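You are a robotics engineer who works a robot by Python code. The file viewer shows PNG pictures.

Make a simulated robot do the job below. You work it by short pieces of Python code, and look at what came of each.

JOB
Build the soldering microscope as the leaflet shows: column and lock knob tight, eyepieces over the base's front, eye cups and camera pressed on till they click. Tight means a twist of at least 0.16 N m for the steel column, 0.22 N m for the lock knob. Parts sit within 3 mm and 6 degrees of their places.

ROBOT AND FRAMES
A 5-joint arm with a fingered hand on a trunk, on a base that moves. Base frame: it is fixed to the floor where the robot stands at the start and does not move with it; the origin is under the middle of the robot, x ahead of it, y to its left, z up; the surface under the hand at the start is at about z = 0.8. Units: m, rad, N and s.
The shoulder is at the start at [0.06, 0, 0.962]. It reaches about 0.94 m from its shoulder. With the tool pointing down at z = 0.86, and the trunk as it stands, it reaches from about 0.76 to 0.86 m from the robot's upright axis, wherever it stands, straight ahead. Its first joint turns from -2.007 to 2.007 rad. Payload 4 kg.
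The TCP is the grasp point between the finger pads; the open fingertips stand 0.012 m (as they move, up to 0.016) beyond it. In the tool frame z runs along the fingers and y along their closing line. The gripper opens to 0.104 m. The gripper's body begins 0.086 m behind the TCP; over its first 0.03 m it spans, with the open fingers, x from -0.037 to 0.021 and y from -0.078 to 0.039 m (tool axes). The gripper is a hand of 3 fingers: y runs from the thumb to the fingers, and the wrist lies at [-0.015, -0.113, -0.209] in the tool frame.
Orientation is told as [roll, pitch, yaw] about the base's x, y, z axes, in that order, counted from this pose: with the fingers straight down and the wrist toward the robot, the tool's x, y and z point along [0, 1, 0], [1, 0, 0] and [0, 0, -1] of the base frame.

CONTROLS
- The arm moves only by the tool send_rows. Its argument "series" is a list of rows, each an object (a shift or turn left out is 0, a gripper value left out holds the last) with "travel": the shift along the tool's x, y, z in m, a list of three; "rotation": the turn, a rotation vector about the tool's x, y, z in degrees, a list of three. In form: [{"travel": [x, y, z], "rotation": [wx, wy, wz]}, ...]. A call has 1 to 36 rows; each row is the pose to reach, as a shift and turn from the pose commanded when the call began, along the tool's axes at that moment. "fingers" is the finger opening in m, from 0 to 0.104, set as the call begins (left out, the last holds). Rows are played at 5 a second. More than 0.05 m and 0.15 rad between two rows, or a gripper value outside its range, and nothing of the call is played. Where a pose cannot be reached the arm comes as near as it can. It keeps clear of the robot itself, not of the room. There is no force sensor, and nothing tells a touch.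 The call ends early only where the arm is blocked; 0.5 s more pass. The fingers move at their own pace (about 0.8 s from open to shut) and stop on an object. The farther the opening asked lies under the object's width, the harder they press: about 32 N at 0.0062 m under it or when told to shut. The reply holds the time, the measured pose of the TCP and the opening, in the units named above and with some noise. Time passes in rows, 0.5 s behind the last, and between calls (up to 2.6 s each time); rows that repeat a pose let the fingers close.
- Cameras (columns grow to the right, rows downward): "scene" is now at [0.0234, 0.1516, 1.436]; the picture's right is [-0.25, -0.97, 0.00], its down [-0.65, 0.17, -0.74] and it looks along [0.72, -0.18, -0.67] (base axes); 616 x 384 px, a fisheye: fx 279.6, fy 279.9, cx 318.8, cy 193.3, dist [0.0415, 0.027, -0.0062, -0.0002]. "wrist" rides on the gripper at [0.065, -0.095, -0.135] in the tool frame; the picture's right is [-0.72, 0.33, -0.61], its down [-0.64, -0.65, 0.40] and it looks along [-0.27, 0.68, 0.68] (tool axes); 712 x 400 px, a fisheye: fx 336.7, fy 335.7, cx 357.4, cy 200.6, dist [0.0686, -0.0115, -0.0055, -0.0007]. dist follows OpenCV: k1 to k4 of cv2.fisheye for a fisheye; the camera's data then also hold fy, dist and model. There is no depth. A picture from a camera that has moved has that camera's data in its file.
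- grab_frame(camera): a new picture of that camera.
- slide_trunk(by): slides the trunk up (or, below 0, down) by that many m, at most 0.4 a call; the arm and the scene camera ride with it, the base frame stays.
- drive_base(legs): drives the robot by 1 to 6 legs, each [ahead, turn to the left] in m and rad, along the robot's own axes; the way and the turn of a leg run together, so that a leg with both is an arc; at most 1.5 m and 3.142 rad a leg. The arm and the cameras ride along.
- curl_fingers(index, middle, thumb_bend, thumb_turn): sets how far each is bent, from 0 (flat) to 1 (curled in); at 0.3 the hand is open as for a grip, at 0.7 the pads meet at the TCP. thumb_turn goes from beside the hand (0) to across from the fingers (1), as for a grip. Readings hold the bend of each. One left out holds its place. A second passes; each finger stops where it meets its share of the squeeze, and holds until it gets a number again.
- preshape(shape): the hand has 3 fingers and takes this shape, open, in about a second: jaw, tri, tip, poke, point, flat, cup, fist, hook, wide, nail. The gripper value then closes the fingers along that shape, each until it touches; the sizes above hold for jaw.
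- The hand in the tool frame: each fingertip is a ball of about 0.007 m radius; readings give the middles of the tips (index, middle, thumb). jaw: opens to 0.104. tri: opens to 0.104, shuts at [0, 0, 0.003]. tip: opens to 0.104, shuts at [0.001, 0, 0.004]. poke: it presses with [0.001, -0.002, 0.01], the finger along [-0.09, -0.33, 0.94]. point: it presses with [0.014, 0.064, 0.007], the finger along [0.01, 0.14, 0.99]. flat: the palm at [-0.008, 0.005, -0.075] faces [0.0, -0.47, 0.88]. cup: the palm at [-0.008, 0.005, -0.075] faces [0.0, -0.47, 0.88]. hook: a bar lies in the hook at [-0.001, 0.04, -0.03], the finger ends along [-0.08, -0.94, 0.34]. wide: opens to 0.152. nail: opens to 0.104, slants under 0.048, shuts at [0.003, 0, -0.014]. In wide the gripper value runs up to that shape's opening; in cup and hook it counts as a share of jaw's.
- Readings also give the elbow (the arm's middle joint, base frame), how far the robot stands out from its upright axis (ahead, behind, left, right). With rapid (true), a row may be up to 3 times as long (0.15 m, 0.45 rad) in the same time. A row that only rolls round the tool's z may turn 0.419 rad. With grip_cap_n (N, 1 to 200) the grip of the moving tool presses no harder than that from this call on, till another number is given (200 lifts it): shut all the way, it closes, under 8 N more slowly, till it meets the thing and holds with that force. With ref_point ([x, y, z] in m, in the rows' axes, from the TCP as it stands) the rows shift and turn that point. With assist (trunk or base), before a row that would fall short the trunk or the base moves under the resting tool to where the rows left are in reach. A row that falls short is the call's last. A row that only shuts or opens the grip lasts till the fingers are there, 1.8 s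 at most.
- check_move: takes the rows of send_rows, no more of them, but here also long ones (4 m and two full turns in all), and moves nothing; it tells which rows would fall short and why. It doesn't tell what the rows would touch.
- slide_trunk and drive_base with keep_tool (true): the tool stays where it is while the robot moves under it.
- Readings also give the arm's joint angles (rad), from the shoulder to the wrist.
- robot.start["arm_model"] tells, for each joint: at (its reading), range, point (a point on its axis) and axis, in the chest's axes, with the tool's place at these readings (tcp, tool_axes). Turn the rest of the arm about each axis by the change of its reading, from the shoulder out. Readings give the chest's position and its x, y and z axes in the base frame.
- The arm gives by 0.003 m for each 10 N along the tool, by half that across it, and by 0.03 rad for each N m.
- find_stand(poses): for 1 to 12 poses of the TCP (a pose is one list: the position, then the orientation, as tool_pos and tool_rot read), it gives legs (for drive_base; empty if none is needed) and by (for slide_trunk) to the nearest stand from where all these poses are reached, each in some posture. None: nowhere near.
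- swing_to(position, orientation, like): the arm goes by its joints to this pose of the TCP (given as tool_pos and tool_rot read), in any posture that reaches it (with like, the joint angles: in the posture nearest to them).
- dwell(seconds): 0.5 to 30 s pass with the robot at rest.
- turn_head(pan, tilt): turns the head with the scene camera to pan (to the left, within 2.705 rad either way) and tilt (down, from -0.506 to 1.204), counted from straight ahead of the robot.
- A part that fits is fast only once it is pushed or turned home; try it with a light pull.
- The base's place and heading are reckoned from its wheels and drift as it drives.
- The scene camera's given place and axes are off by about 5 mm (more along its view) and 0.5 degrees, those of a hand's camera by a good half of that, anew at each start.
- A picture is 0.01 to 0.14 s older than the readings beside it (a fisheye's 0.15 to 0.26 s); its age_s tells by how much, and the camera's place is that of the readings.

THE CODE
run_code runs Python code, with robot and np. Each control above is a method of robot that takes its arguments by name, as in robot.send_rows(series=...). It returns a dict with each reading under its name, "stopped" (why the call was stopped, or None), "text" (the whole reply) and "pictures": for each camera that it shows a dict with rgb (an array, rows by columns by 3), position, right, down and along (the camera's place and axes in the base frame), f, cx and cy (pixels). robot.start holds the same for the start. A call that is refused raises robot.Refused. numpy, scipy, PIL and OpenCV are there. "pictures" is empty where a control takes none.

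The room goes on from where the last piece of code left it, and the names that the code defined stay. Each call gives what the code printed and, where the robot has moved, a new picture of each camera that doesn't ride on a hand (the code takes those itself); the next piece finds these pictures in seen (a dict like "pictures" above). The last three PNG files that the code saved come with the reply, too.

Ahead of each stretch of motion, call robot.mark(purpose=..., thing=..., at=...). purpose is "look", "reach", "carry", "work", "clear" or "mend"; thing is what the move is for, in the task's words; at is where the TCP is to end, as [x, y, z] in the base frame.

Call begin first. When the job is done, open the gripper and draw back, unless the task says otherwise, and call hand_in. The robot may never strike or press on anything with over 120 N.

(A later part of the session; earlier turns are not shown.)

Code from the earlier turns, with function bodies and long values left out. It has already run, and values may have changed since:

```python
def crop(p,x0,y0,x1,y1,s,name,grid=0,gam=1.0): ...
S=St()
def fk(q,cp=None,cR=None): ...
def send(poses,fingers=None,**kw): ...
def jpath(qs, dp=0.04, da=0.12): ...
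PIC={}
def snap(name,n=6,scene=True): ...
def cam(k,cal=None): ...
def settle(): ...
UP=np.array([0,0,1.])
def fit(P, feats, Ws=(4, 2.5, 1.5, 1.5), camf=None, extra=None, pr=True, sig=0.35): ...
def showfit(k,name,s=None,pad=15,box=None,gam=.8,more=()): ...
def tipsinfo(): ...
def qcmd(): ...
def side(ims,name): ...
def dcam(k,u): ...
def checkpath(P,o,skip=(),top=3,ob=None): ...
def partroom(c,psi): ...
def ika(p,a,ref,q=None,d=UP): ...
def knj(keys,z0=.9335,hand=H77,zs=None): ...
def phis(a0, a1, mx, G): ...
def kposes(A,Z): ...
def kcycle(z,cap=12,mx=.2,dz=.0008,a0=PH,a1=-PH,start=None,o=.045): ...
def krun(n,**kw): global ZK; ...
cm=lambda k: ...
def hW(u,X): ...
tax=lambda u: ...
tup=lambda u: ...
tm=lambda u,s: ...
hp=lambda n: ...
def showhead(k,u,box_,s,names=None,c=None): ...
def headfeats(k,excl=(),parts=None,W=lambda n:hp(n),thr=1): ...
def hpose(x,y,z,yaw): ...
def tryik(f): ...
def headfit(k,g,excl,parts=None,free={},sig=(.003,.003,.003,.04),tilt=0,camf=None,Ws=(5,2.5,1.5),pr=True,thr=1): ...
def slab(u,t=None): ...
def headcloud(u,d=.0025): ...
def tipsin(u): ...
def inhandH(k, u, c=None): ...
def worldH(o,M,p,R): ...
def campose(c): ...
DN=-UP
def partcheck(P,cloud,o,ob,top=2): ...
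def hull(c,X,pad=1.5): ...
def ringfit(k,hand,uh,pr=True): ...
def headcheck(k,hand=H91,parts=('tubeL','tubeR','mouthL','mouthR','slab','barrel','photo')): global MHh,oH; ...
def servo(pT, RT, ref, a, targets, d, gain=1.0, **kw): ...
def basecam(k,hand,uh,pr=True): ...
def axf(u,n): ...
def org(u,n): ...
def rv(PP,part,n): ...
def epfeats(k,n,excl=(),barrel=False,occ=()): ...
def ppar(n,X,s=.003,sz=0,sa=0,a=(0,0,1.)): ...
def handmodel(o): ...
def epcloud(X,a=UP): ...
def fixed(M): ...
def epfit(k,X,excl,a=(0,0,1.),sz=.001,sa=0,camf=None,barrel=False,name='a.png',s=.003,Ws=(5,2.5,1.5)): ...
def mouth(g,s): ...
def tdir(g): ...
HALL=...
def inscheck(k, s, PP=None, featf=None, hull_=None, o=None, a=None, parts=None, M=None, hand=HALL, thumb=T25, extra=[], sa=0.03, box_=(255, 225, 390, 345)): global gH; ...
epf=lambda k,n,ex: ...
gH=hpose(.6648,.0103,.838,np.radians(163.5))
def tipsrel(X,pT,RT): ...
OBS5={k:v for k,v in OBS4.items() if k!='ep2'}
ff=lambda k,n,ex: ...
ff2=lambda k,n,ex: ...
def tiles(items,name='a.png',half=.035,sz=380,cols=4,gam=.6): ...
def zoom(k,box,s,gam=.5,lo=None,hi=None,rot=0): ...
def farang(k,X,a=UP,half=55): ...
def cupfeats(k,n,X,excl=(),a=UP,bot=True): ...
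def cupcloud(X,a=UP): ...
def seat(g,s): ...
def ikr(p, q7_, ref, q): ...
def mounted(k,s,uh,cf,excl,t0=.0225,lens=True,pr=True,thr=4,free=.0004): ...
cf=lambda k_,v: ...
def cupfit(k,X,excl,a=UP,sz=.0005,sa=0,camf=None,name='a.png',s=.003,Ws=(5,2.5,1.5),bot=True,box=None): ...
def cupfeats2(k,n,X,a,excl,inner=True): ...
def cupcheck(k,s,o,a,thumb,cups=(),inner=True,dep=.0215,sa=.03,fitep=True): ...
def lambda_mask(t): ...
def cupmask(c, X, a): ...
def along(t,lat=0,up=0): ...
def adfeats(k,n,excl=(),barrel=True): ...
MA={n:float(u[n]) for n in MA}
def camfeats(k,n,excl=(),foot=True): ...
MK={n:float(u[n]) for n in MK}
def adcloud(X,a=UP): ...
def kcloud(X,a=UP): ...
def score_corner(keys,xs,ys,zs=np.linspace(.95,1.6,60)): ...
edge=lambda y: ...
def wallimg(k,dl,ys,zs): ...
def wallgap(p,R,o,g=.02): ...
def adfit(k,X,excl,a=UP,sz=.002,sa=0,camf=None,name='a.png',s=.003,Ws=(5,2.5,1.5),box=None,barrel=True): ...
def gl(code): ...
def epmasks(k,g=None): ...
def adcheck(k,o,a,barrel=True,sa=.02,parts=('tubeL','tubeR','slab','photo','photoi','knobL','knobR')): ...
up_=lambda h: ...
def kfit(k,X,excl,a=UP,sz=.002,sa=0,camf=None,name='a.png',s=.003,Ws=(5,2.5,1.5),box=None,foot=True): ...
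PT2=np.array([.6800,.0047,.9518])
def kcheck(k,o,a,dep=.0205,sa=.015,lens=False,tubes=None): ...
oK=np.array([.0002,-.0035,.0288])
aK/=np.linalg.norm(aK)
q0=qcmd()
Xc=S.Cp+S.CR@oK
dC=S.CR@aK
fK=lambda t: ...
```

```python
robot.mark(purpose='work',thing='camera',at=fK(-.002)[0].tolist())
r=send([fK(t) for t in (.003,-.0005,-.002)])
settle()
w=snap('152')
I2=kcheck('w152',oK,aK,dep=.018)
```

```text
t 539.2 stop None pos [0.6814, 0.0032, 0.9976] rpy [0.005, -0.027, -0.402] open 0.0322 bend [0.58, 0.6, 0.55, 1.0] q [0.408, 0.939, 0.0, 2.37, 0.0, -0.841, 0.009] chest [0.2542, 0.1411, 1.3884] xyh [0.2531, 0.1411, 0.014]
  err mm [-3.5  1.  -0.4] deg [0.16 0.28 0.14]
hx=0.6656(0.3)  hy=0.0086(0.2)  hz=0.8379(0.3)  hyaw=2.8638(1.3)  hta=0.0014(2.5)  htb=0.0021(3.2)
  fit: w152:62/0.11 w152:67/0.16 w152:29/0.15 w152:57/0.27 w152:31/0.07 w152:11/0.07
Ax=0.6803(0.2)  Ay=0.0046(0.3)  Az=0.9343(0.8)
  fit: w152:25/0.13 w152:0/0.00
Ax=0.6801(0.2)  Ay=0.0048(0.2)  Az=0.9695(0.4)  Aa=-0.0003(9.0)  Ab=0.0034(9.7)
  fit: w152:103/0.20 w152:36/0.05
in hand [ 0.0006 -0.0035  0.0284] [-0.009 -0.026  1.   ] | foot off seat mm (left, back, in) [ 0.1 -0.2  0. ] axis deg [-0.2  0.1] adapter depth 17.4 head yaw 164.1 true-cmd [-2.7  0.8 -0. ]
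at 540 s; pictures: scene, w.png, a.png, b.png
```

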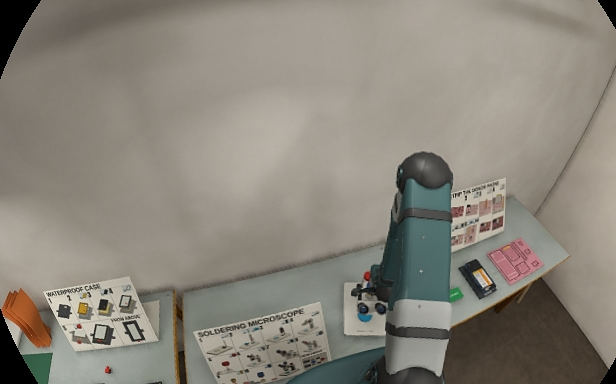

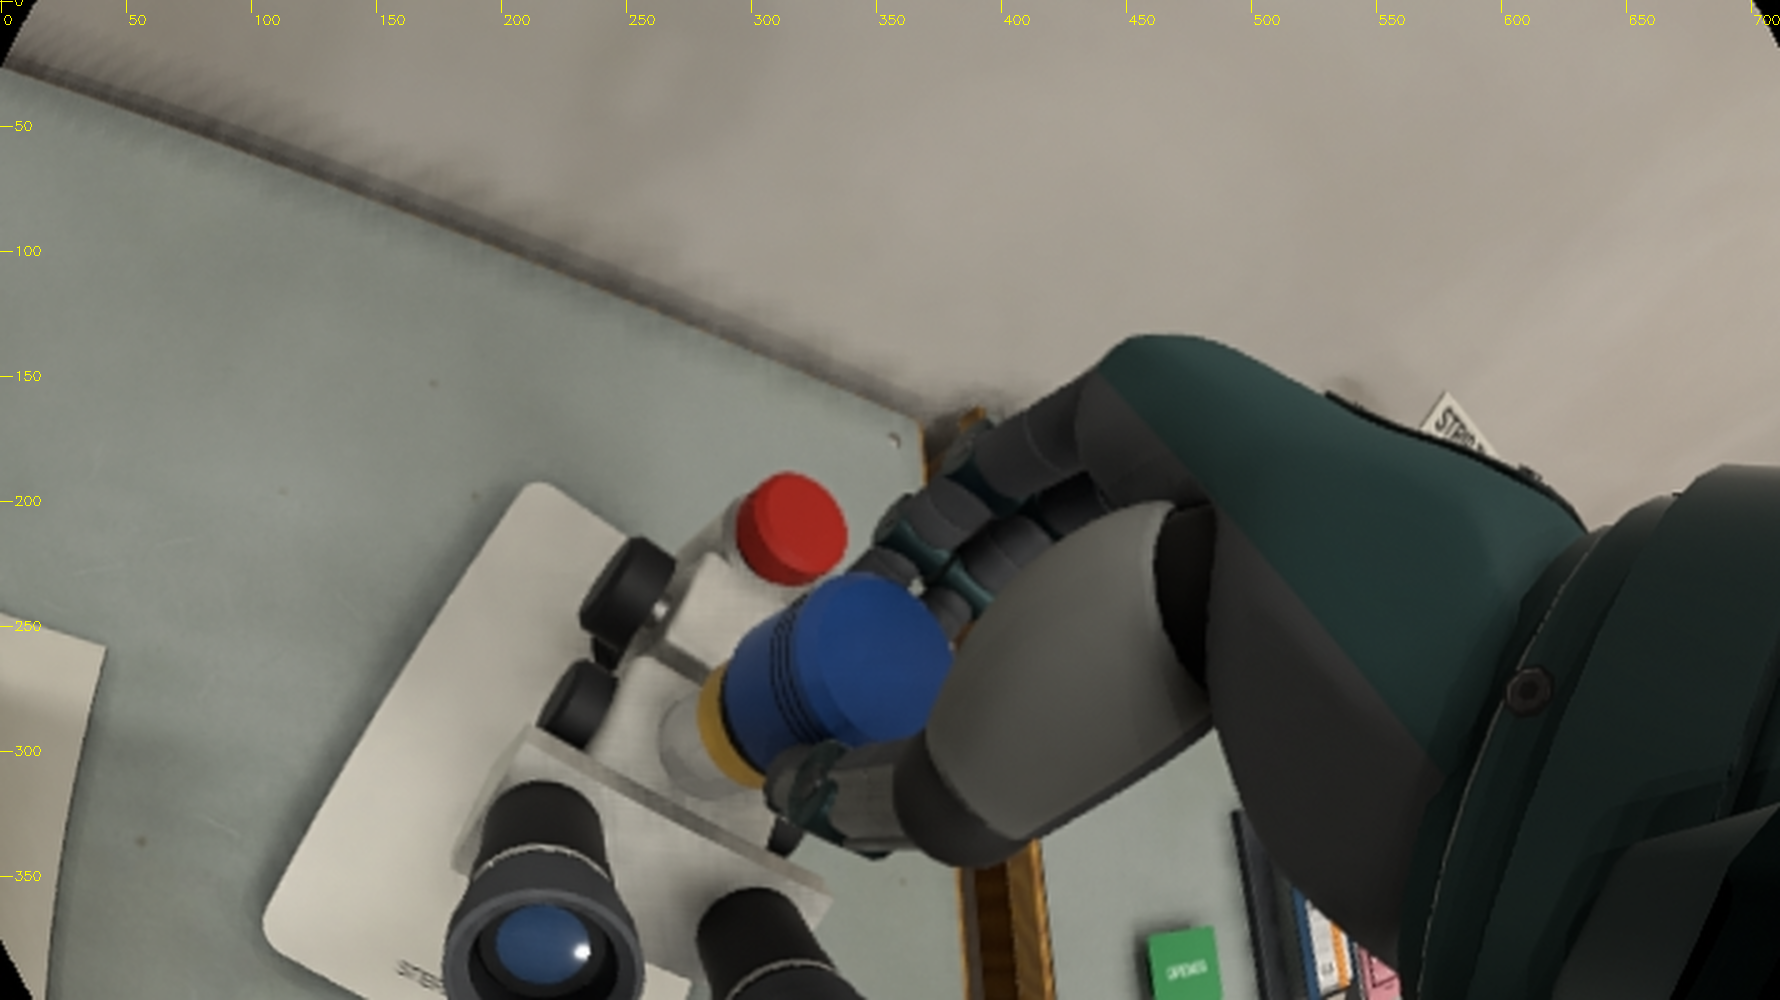

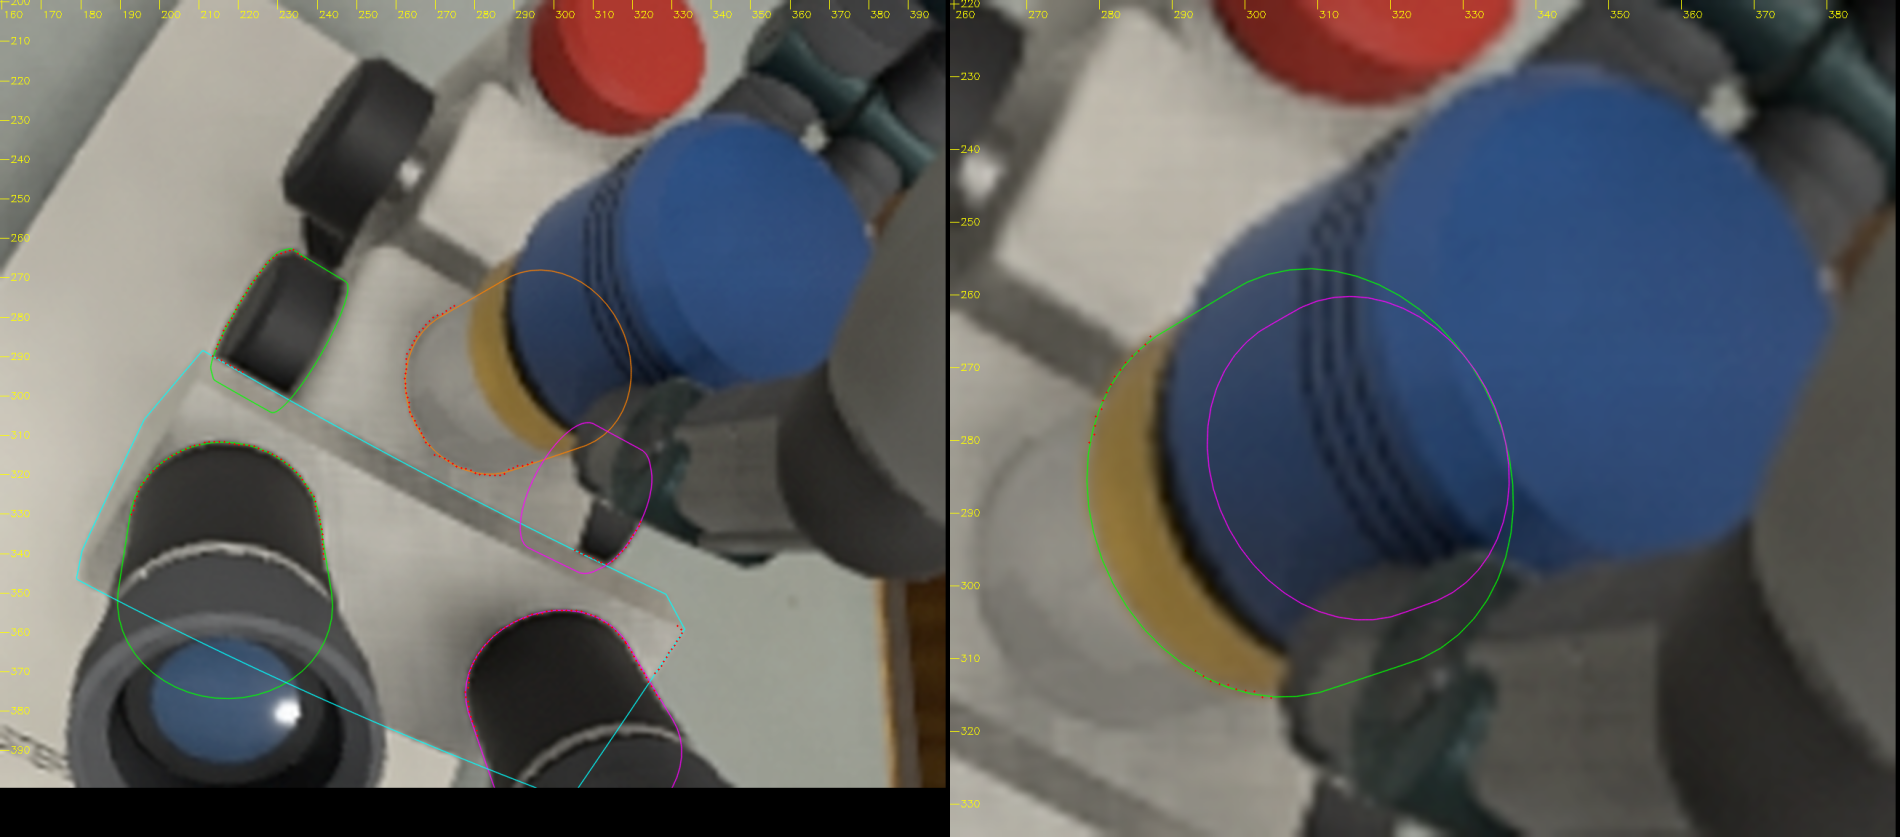

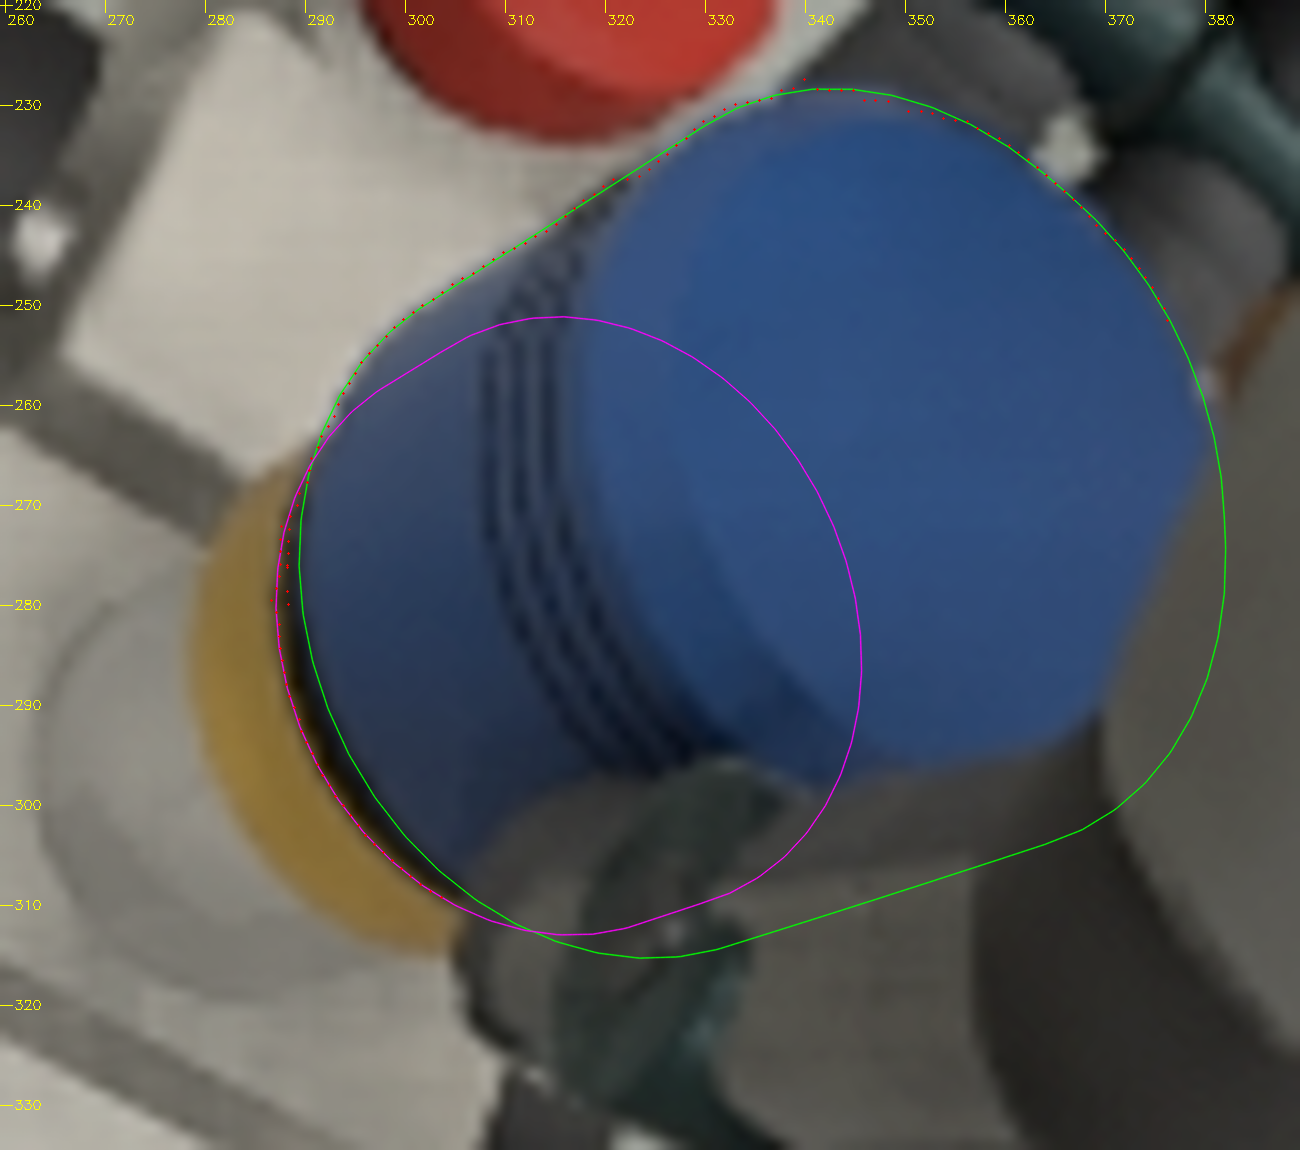

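```python
robot.mark(purpose='work',thing='camera',at=fK(.004)[0].tolist())
r=send([fK(t) for t in (.001,.004)])
# plan the way out (nothing moves)
for t in (-.02,-.04,-.06):
    print(t,ika(Xc+DN*t,aK,oK,q0,dC).round(3))
print(OBS5.keys())
print([ (j['range']) for j in robot.start['arm_model']['joints']] if 'joints' in robot.start['arm_model'] else robot.start['arm_model'])
```

```text
t 540.4 stop None pos [0.6811, 0.0032, 0.9932] rpy [0.004, -0.031, -0.405] open 0.0328 bend [0.58, 0.6, 0.55, 1.0] q [0.41, 0.955, 0.0, 2.363, 0.0, -0.853, 0.007] chest [0.2537, 0.1413, 1.3886] xyh [0.2531, 0.1411, 0.014]
  err mm [-3.8  1.   1.2] deg [ 0.01  0.09 -0.03]
-0.02 [ 0.413  0.874  0.     2.395  0.    -0.806  0.007]
-0.04 [ 0.413  0.801  0.     2.427  0.    -0.765  0.007]
-0.06 [ 0.413  0.727  0.     2.456  0.    -0.72   0.007]
dict_keys(['column', 'sleeve', 'rod', 'leaflet', 'base', 'collar', 'block', 'knobs', 'ring', 'lug', 'knob', 'tubes', 'slab', 'body', 'photo', 'hknobs', 'barrel', 'holder', 'epL', 'epR', 'cupL', 'cupR', 'adapterM'])
{'at': [0.61854, 0.36303, 0.0, 1.41703, 0.0, 0.71558, -0.01518], 'range': [[-1.95477, 1.95477], [-0.31416, 2.70526], [0.0, 0.0], [0.03491, 2.56563], [0.0, 0.0], [-2.00713, 2.00713], [-3.00197, 3.00197]], 'point': [[0.06, 0.0, -0.0999], [0.06, 0.0, 0.0001], [0.0894, -0.021, 0.0952], [0.1866, -0.0901, 0.304], [0.2834, -0.159, 0.317], [0.4756, -0.2958, 0.2669], [0.5099, -0.3202, 0.211]], 'axis': [[0.0, 0.0, -1.0], [0.5799, 0.8147, 0.0], [0.0, 0.0, 0.0], [0.5799, 0.8147, 0.0], [0.0, 0.0, 0.0], [0.5799, 0.8147, 0.0], [0.4904, -0.349, -0.7986]], 'slides': [False, False, False, False, False, False, False], 'tcp': [0.5763, -0.3497, 0.0576], 'tool_axes': [[0.57, 0.8216, -0.0091], [0.8217, -0.57, 0.0], [-0.0052, -0.0075, -1.0]]}
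at 540 s; pictures: scene
```

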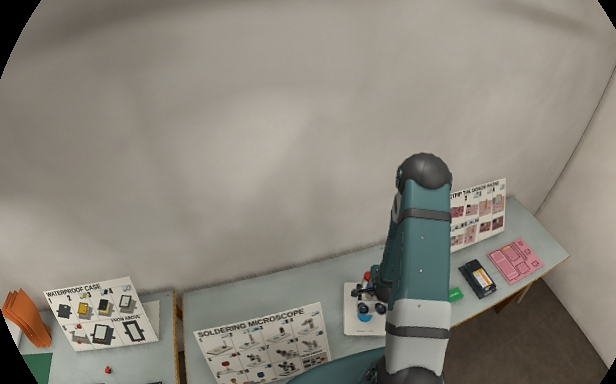

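```python
qa=ika(Xc+DN*-.06,aK,oK,q0,dC);qb=ika(Xc+DN*-.085,aK,oK,q0,dC);qb[0]+=.08;qc=ika(Xc+DN*-.10,aK,oK,q0,dC);qc[0]+=.30
print(qa.round(3),qb.round(3),qc.round(3))
Pout=[fK(.0025),fK(.002),fK(-.008)]+jpath([ika(Xc+DN*-.008,aK,oK,q0,dC),ika(Xc+DN*-.035,aK,oK,q0,dC),qa,qb,qc],dp=.032)
checkpath(Pout,.06,ob=OBS5)
```

```text
[ 0.413  0.727  0.     2.456  0.    -0.72   0.007] [ 0.493  0.633  0.     2.486  0.    -0.656  0.007] [ 0.713  0.576  0.     2.502  0.    -0.614  0.007]
[0.685 0.002 0.994] adapterM-thumb 16.4 | cupL-thumb 30.0 | epL-thumb 32.0
[0.685 0.002 0.994] adapterM-thumb 16.7 | cupL-thumb 30.2 | epL-thumb 32.2
[0.685 0.002 1.004] adapterM-thumb 24.5 | cupL-thumb 34.3 | cupR-thumb 36.6
[0.685 0.002 1.019] adapterM-thumb 38.0 | cupL-thumb 42.2 | cupR-thumb 44.3
[0.685 0.002 1.05 ] cupL-thumb 64.1 | cupR-thumb 65.6 | adapterM-thumb 67.1
[ 0.679 -0.012  1.074] cupR-thumb 82.0 | cupL-thumb 88.4 | adapterM-thumb 91.0
[ 0.667 -0.038  1.085] cupR-thumb 89.8 | epR-thumb 102.4 | adapterM-thumb 106.6
[ 0.653 -0.064  1.092] cupR-thumb 99.0 | epR-thumb 111.8 | adapterM-thumb 123.1
[ 0.636 -0.089  1.096] cupR-thumb 109.6 | epR-thumb 122.4 | tubes-thumb 138.3
[ 0.627 -0.101  1.096] cupR-thumb 115.2 | epR-thumb 128.1 | tubes-thumb 143.6
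at 540 s; pictures: none, as the robot has not moved
```

```python
robot.mark(purpose='clear',thing='camera',at=Pout[-1][0].tolist())
r=send(Pout,fingers=.06)
w=snap('153')
```

```text
t 542.9 stop None pos [0.6236, -0.0981, 1.0982] rpy [0.001, -0.036, -0.701] open 0.0601 bend [0.47, 0.47, 0.47, 1.0] q [0.71, 0.569, 0.0, 2.517, 0.0, -0.627, 0.003] chest [0.2541, 0.1411, 1.3885] xyh [0.2531, 0.1411, 0.014]
  err mm [-3.4  3.1  2.2] deg [-0.28 -0.03  0.2 ]
at 543 s; pictures: scene, w.png
```

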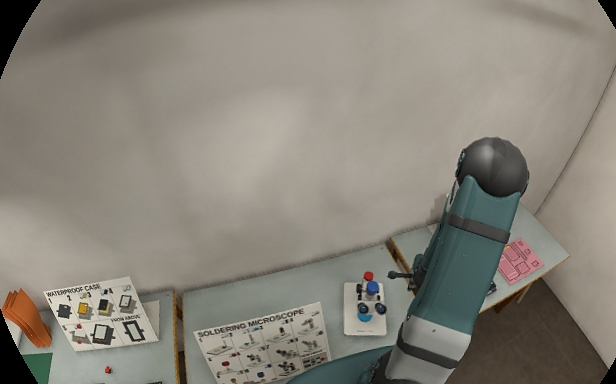

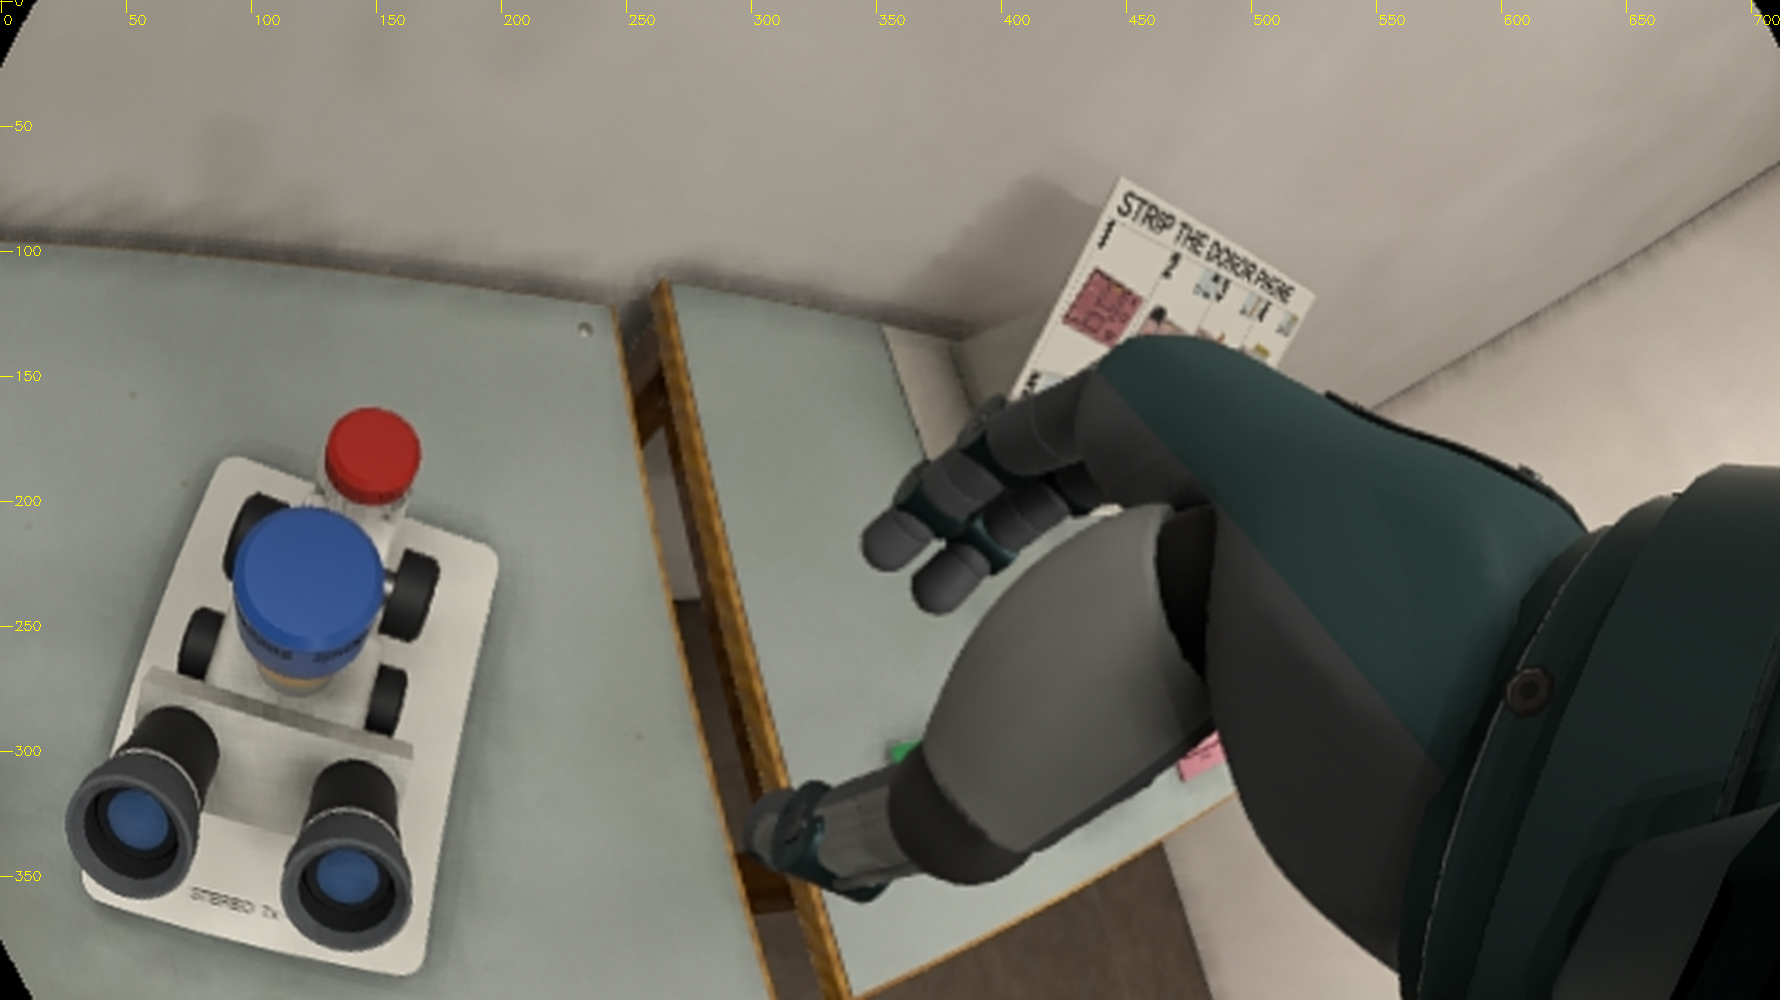

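```python
w=snap('154',n=10)
k='w154'
c=cam(k);Xk=PT2-[0,0,.0207]+[0,0,MA['aZ1']]
ph=hull(c,kcloud(Xk,UP),2);em=epmasks(k)
ub=basecam(k,[HALL,ph]+em,gH,pr=True);cf=lambda k_,v:dcam(k_,ub)
uh=headfit(k,gH,[HALL,ph]+em,parts=('tubeL','tubeR','slab','photo','knobL','knobR'),tilt=.005,sig=(.001,.001,.001,.02),camf=cf);i1=showfit(k,'a.png',box=(10,150,220,400))
print('head yaw',np.degrees(uh.hyaw))
P=fixed(MK);P.update(ppar('A',Xk,.001,.002,.015,UP));u=fit(P,camfeats(k,'A',[HALL]),Ws=(3,2,1.5),camf=cf);i2=showfit(k,'a.png',box=(80,190,170,290));side([i1,i2],'a.png')
print('camera foot off seat mm',((org(u,'A')-Xk)*1e3).round(1),axf(u,'A').round(3))
crop(PIC['s154'],185,255,415,384,8,'s.png',20)
print(sorted(PIC.keys())[:400])
```

```text
w154x=0.0012(1.2)  w154y=0.0003(1.2)  w154z=-0.0001(0.5)  w154a=0.0026(2.4)  w154b=0.0006(2.5)  w154c=0.0093(1.0)
  fit: w154:323/0.08
hx=0.6660(0.4)  hy=0.0095(0.3)  hz=0.8372(0.5)  hyaw=2.8634(1.9)  hta=0.0012(3.8)  htb=0.0036(3.7)
  fit: w154:44/0.11 w154:44/0.11 w154:16/0.26 w154:33/0.16 w154:28/0.10 w154:29/0.11
head yaw 164.0604389451256
Ax=0.6800(0.2)  Ay=0.0053(0.1)  Az=0.9665(0.7)  Aa=-0.0096(10.1)  Ab=0.0032(5.4)
  fit: w154:157/0.14 w154:0/0.00
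camera foot off seat mm [-0.   0.6  0.1] [-0.01   0.003  1.   ]
['s0', 's1', 's10', 's102', 's106', 's107', 's11', 's111', 's112', 's12', 's13', 's14', 's15', 's151', 's152', 's153', 's154', 's16', 's17', 's18', 's19', 's2', 's20', 's21', 's22', 's23', 's24', 's25', 's26', 's27', 's28', 's29', 's3', 's30', 's31', 's32', 's33', 's34', 's35', 's36', 's37', 's3b', 's4', 's40', 's41', 's42', 's44', 's46', 's47', 's5', 's50', 's54', 's56', 's58', 's59', 's6', 's62', 's63', 's65', 's66', 's67', 's7', 's71', 's73', 's76', 's8', 's85', 's86', 's87', 's89', 's9', 's90', 's93', 's98', 's99', 'w0', 'w1', 'w10', 'w100', 'w101', 'w102', 'w103', 'w104', 'w105', 'w106', 'w107', 'w108', 'w109', 'w11', 'w110', 'w111', 'w112', 'w113', 'w114', 'w115', 'w116', 'w117', 'w118', 'w119', 'w12', 'w120', 'w121', 'w122', 'w123', 'w124', 'w125', 'w126', 'w127', 'w128', 'w129', 'w13', 'w130', 'w131', 'w132', 'w133', 'w134', 'w135', 'w136', 'w137', 'w138', 'w139', 'w14', 'w140', 'w141', 'w142', 'w143', 'w144', 'w145', 'w146', 'w147', 'w148', 'w149', 'w15', 'w150', 'w151', 'w152', 'w153', 'w154', 'w16', 'w17', 'w18', 'w19', 'w2', 'w20', 'w21', 'w22', 'w23', 'w24', 'w25', 'w26', 'w27', 'w28', 'w29', 'w3', 'w30', 'w31', 'w32', 'w33', 'w34', 'w35', 'w36', 'w37', 'w3b', 'w40', 'w41', 'w42', 'w43', 'w44', 'w45', 'w46', 'w47', 'w48', 'w49', 'w5', 'w50', 'w51', 'w52', 'w53', 'w54', 'w55', 'w56', 'w57', 'w58', 'w59', 'w6', 'w60', 'w61', 'w62', 'w63', 'w64', 'w65', 'w66', 'w67', 'w68', 'w69', 'w7', 'w70', 'w71', 'w72', 'w73', 'w74', 'w75', 'w76', 'w77', 'w78', 'w79', 'w8', 'w80', 'w81', 'w82', 'w83', 'w84', 'w85', 'w86', 'w87', 'w88', 'w89', 'w9', 'w90', 'w91', 'w92', 'w93', 'w94', 'w95', 'w96', 'w97', 'w98', 'w99']
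at 543 s; pictures: w.png, a.png, s.png
```

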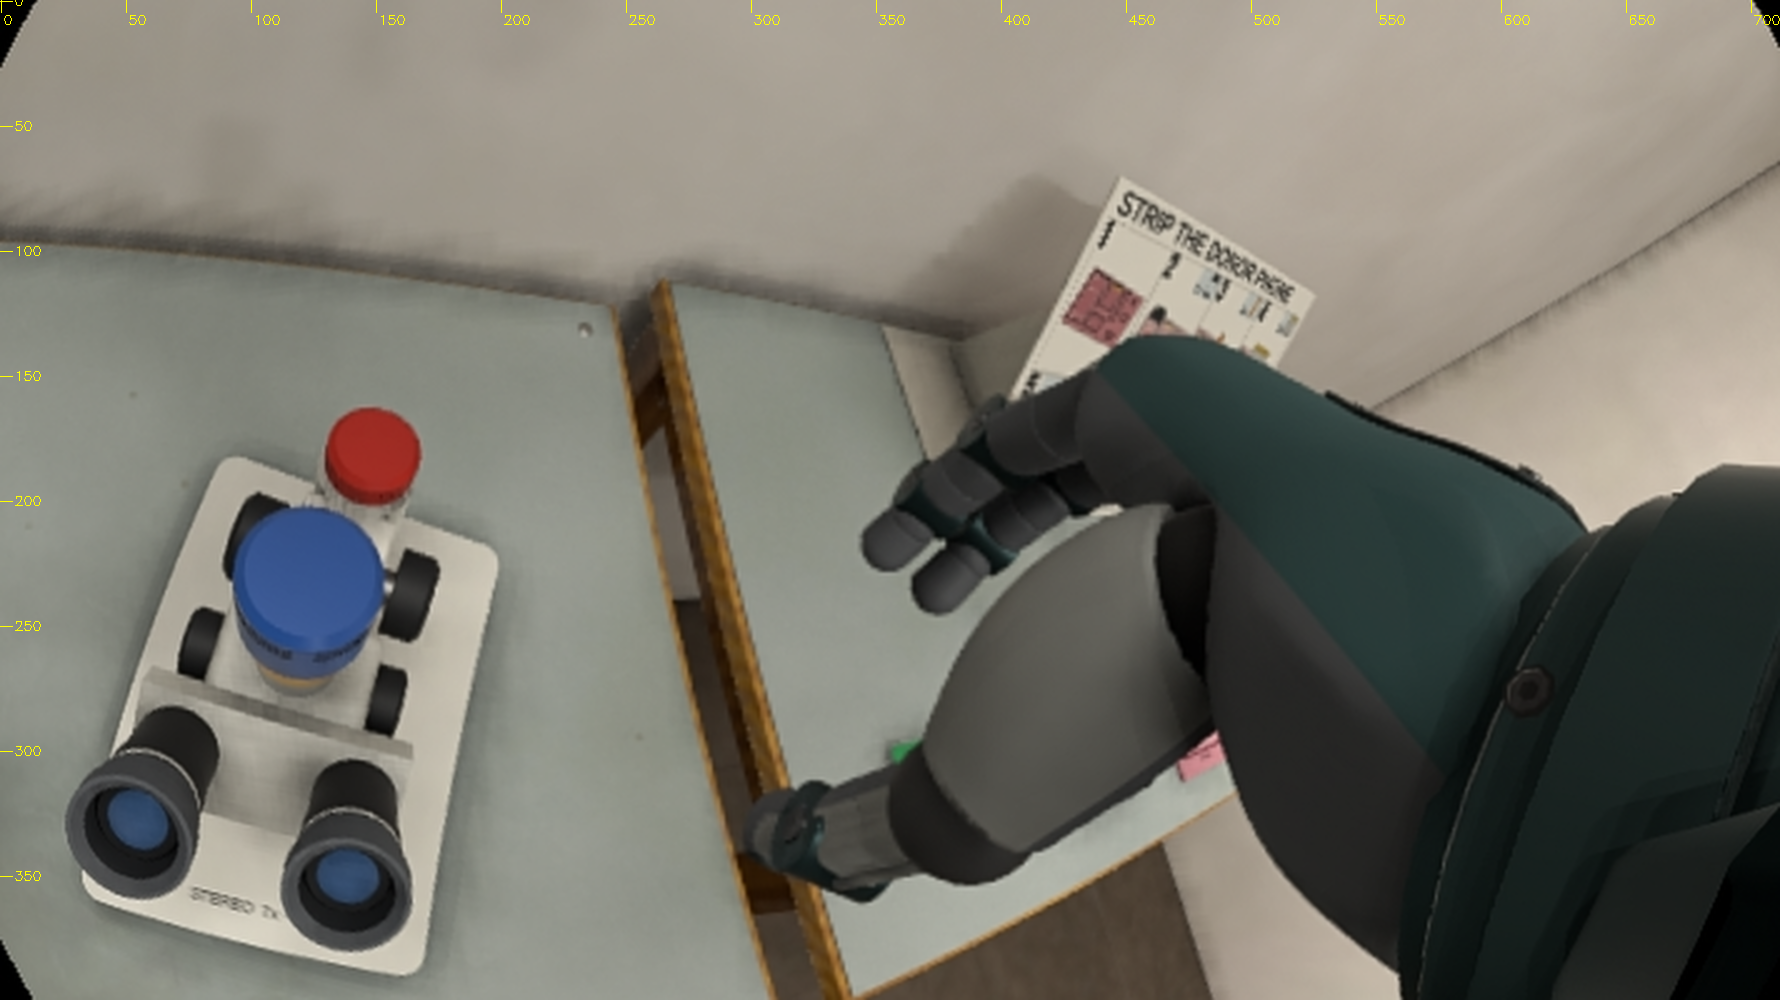

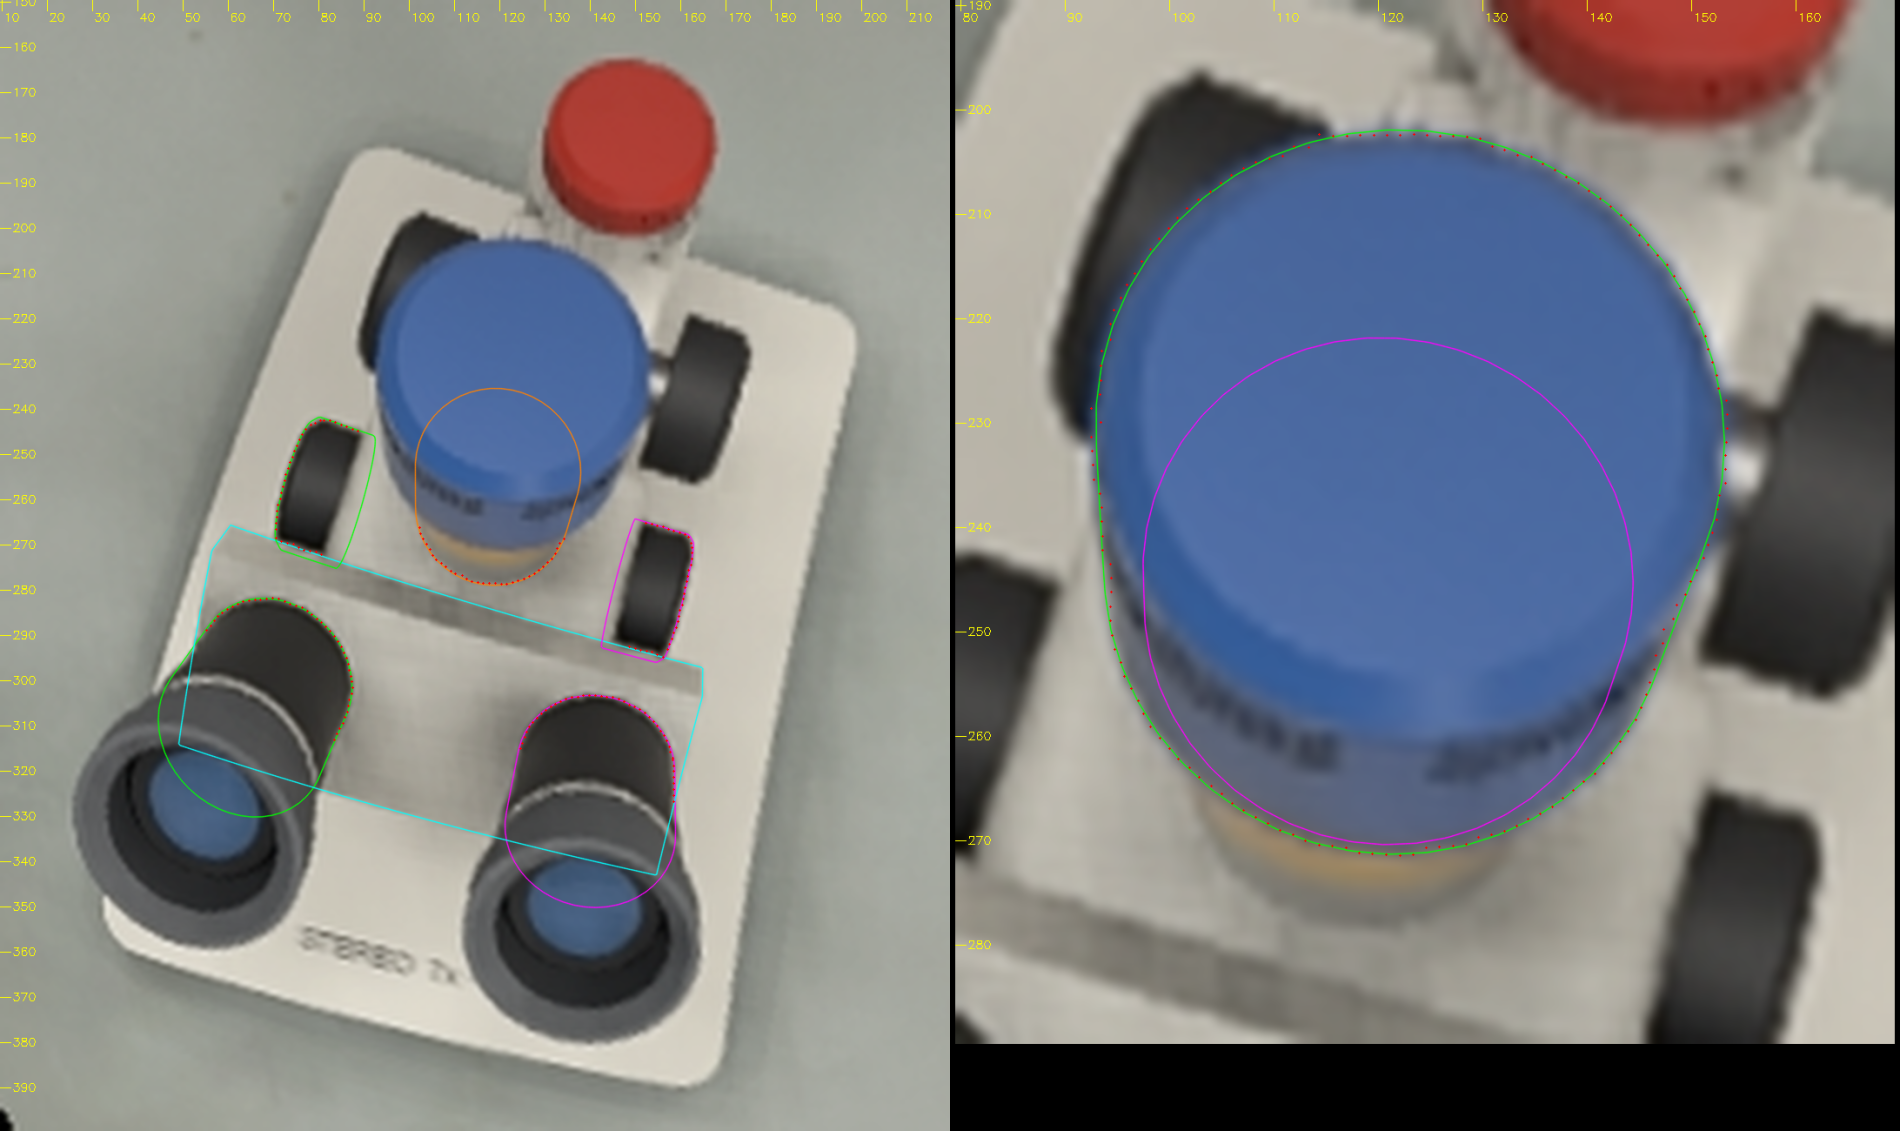

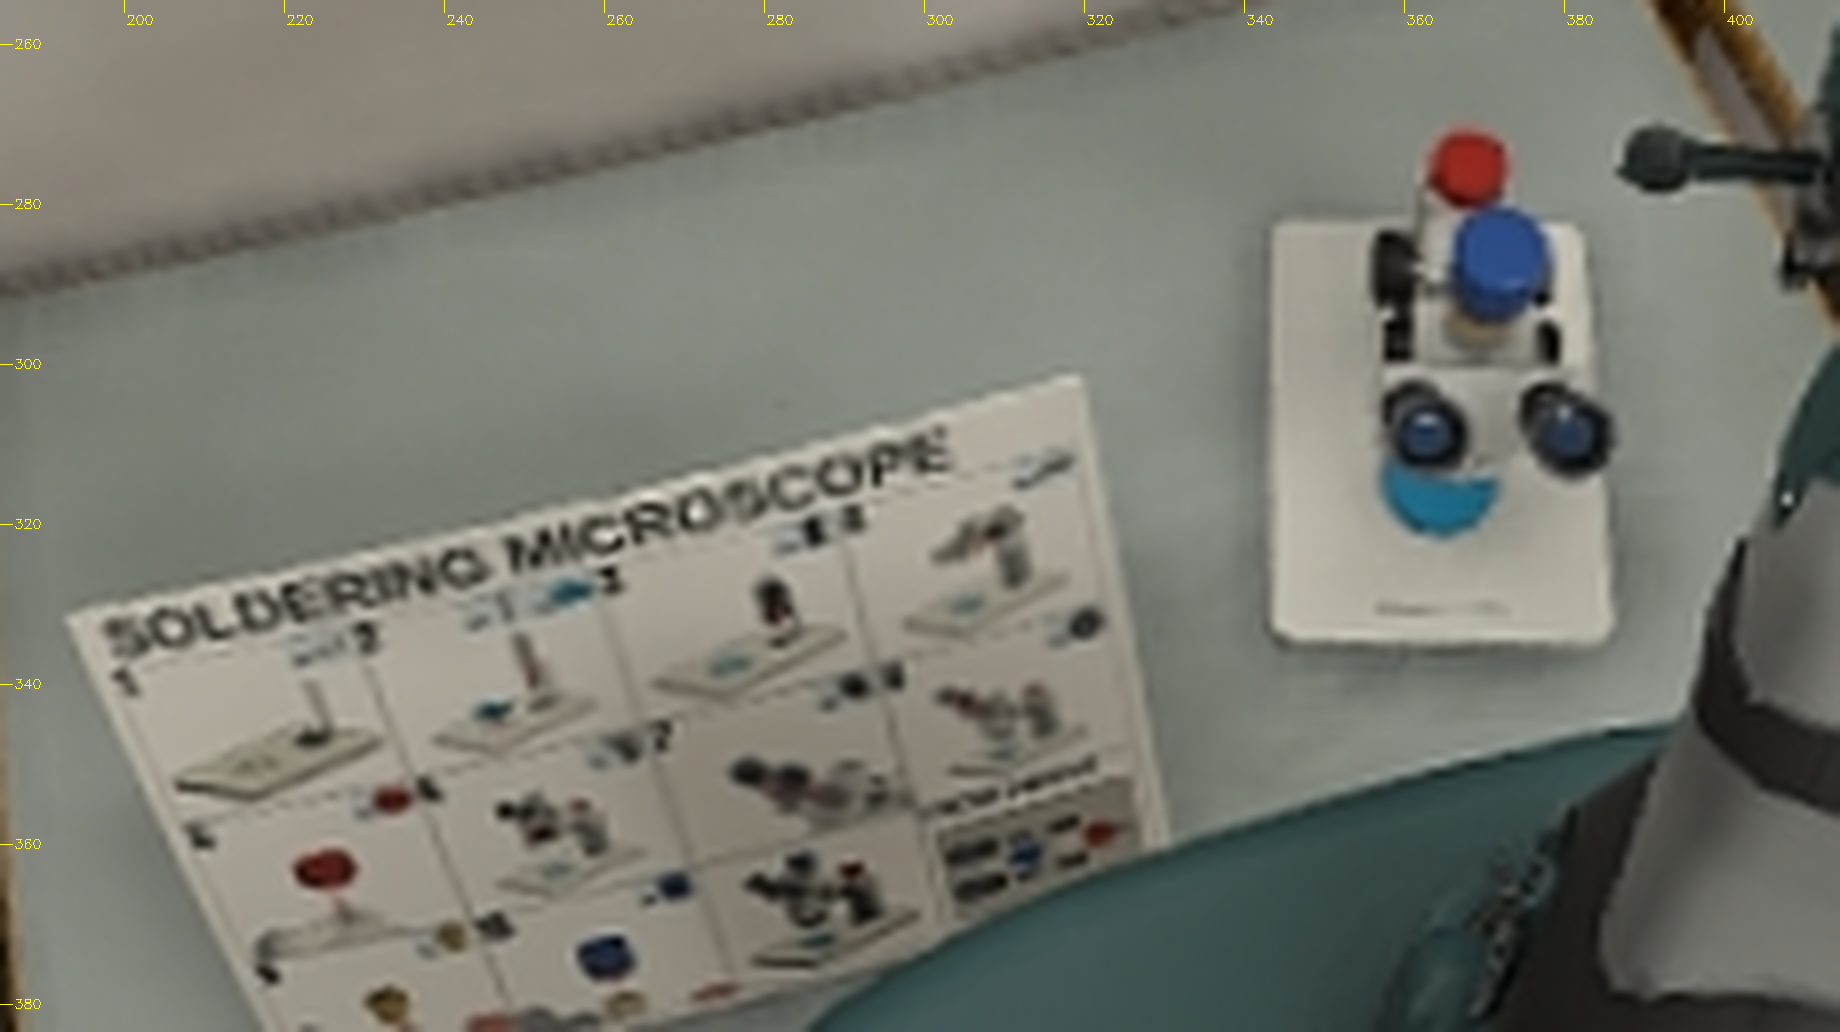

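```python
from PIL import Image,ImageDraw
c=dcam('w154',ub)
im=Image.fromarray(np.clip(PIC['w154']['rgb'],0,255).astype(np.uint8));x0,y0,x1,y1,s=15,265,180,390,10
im=im.crop((x0,y0,x1,y1)).resize(((x1-x0)*s,(y1-y0)*s),Image.BICUBIC);d=ImageDraw.Draw(im)
for n,col in (('epL','lime'),('epR','lime'),('cupL','magenta'),('cupR','magenta')):
    h=np.array(hull(c,OBS5[n],0)).reshape(-1,2);pts=[((u-x0+.5)*s,(v-y0+.5)*s) for u,v in h];d.line(pts+pts[:1],fill=col)
im.save('e.png')
```

```text
at 543 s; pictures: e.png
```

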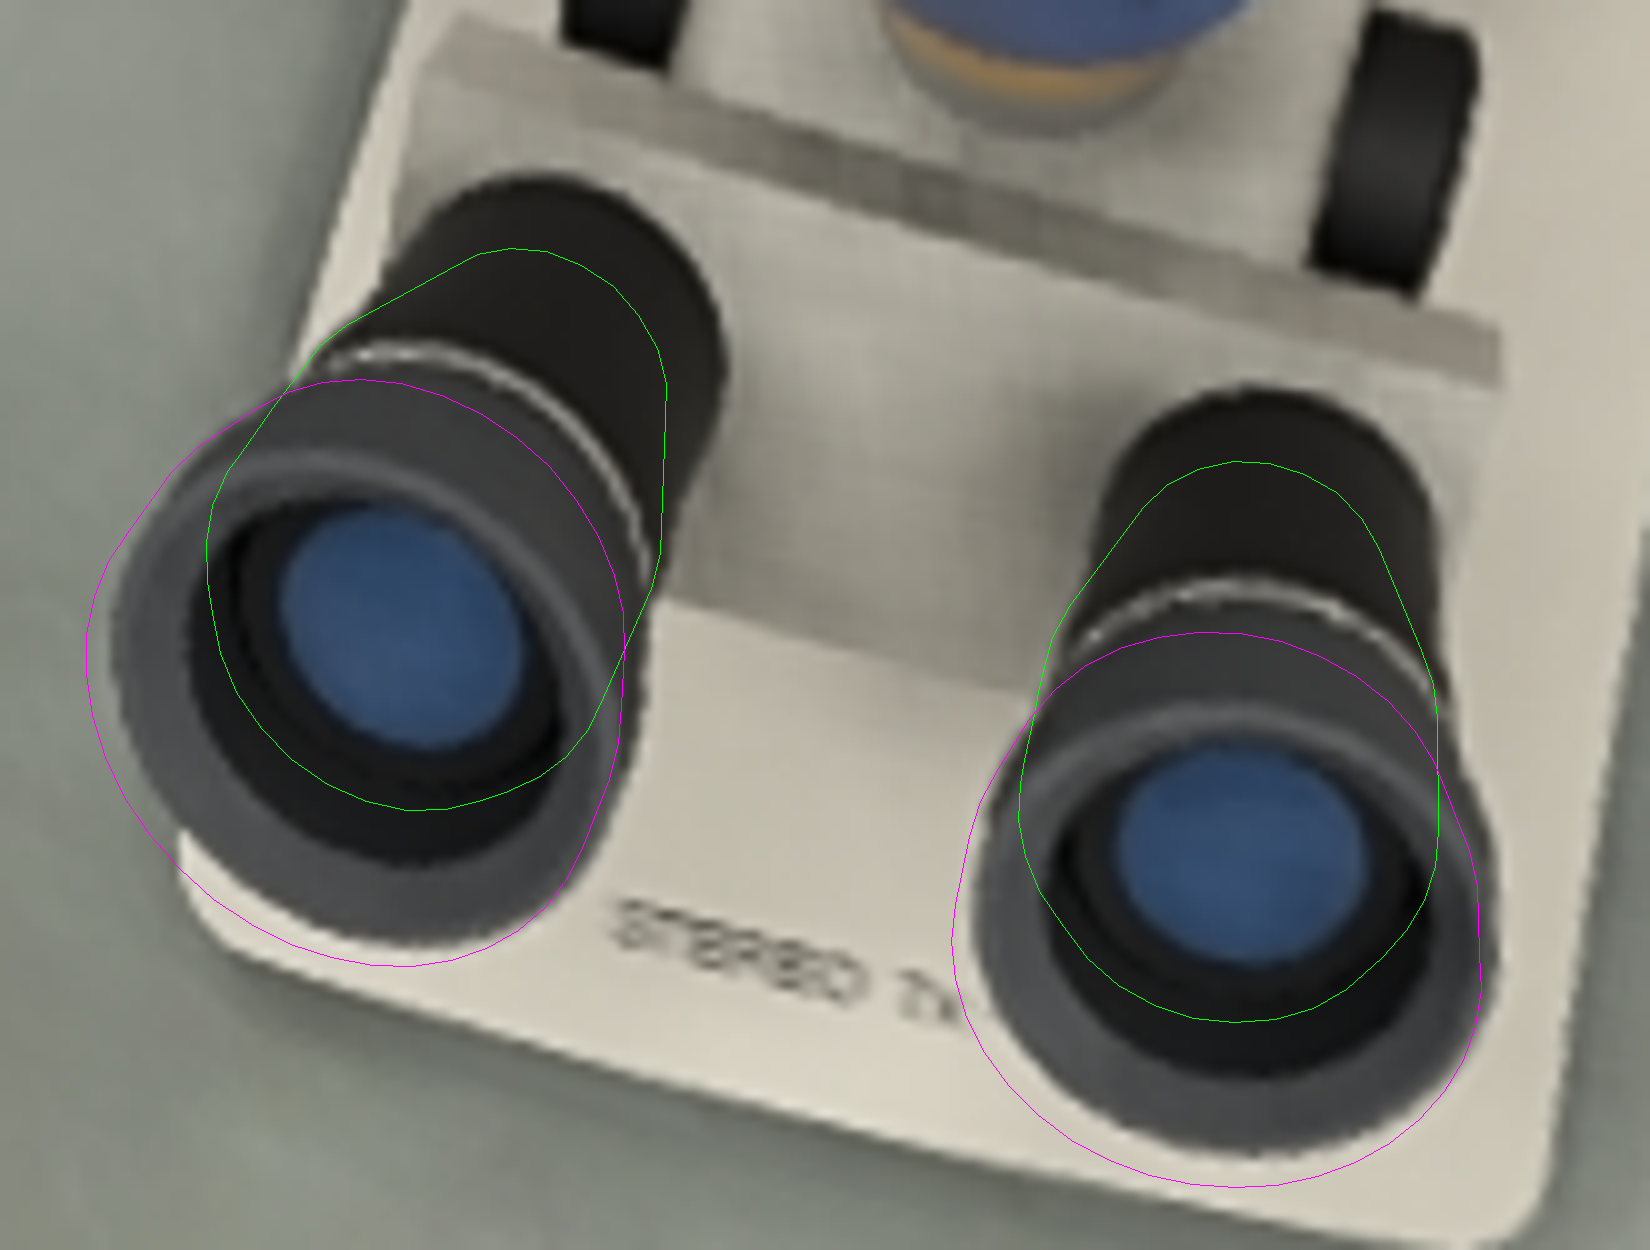

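Request:
hand_in()

```text
Handed in.
```

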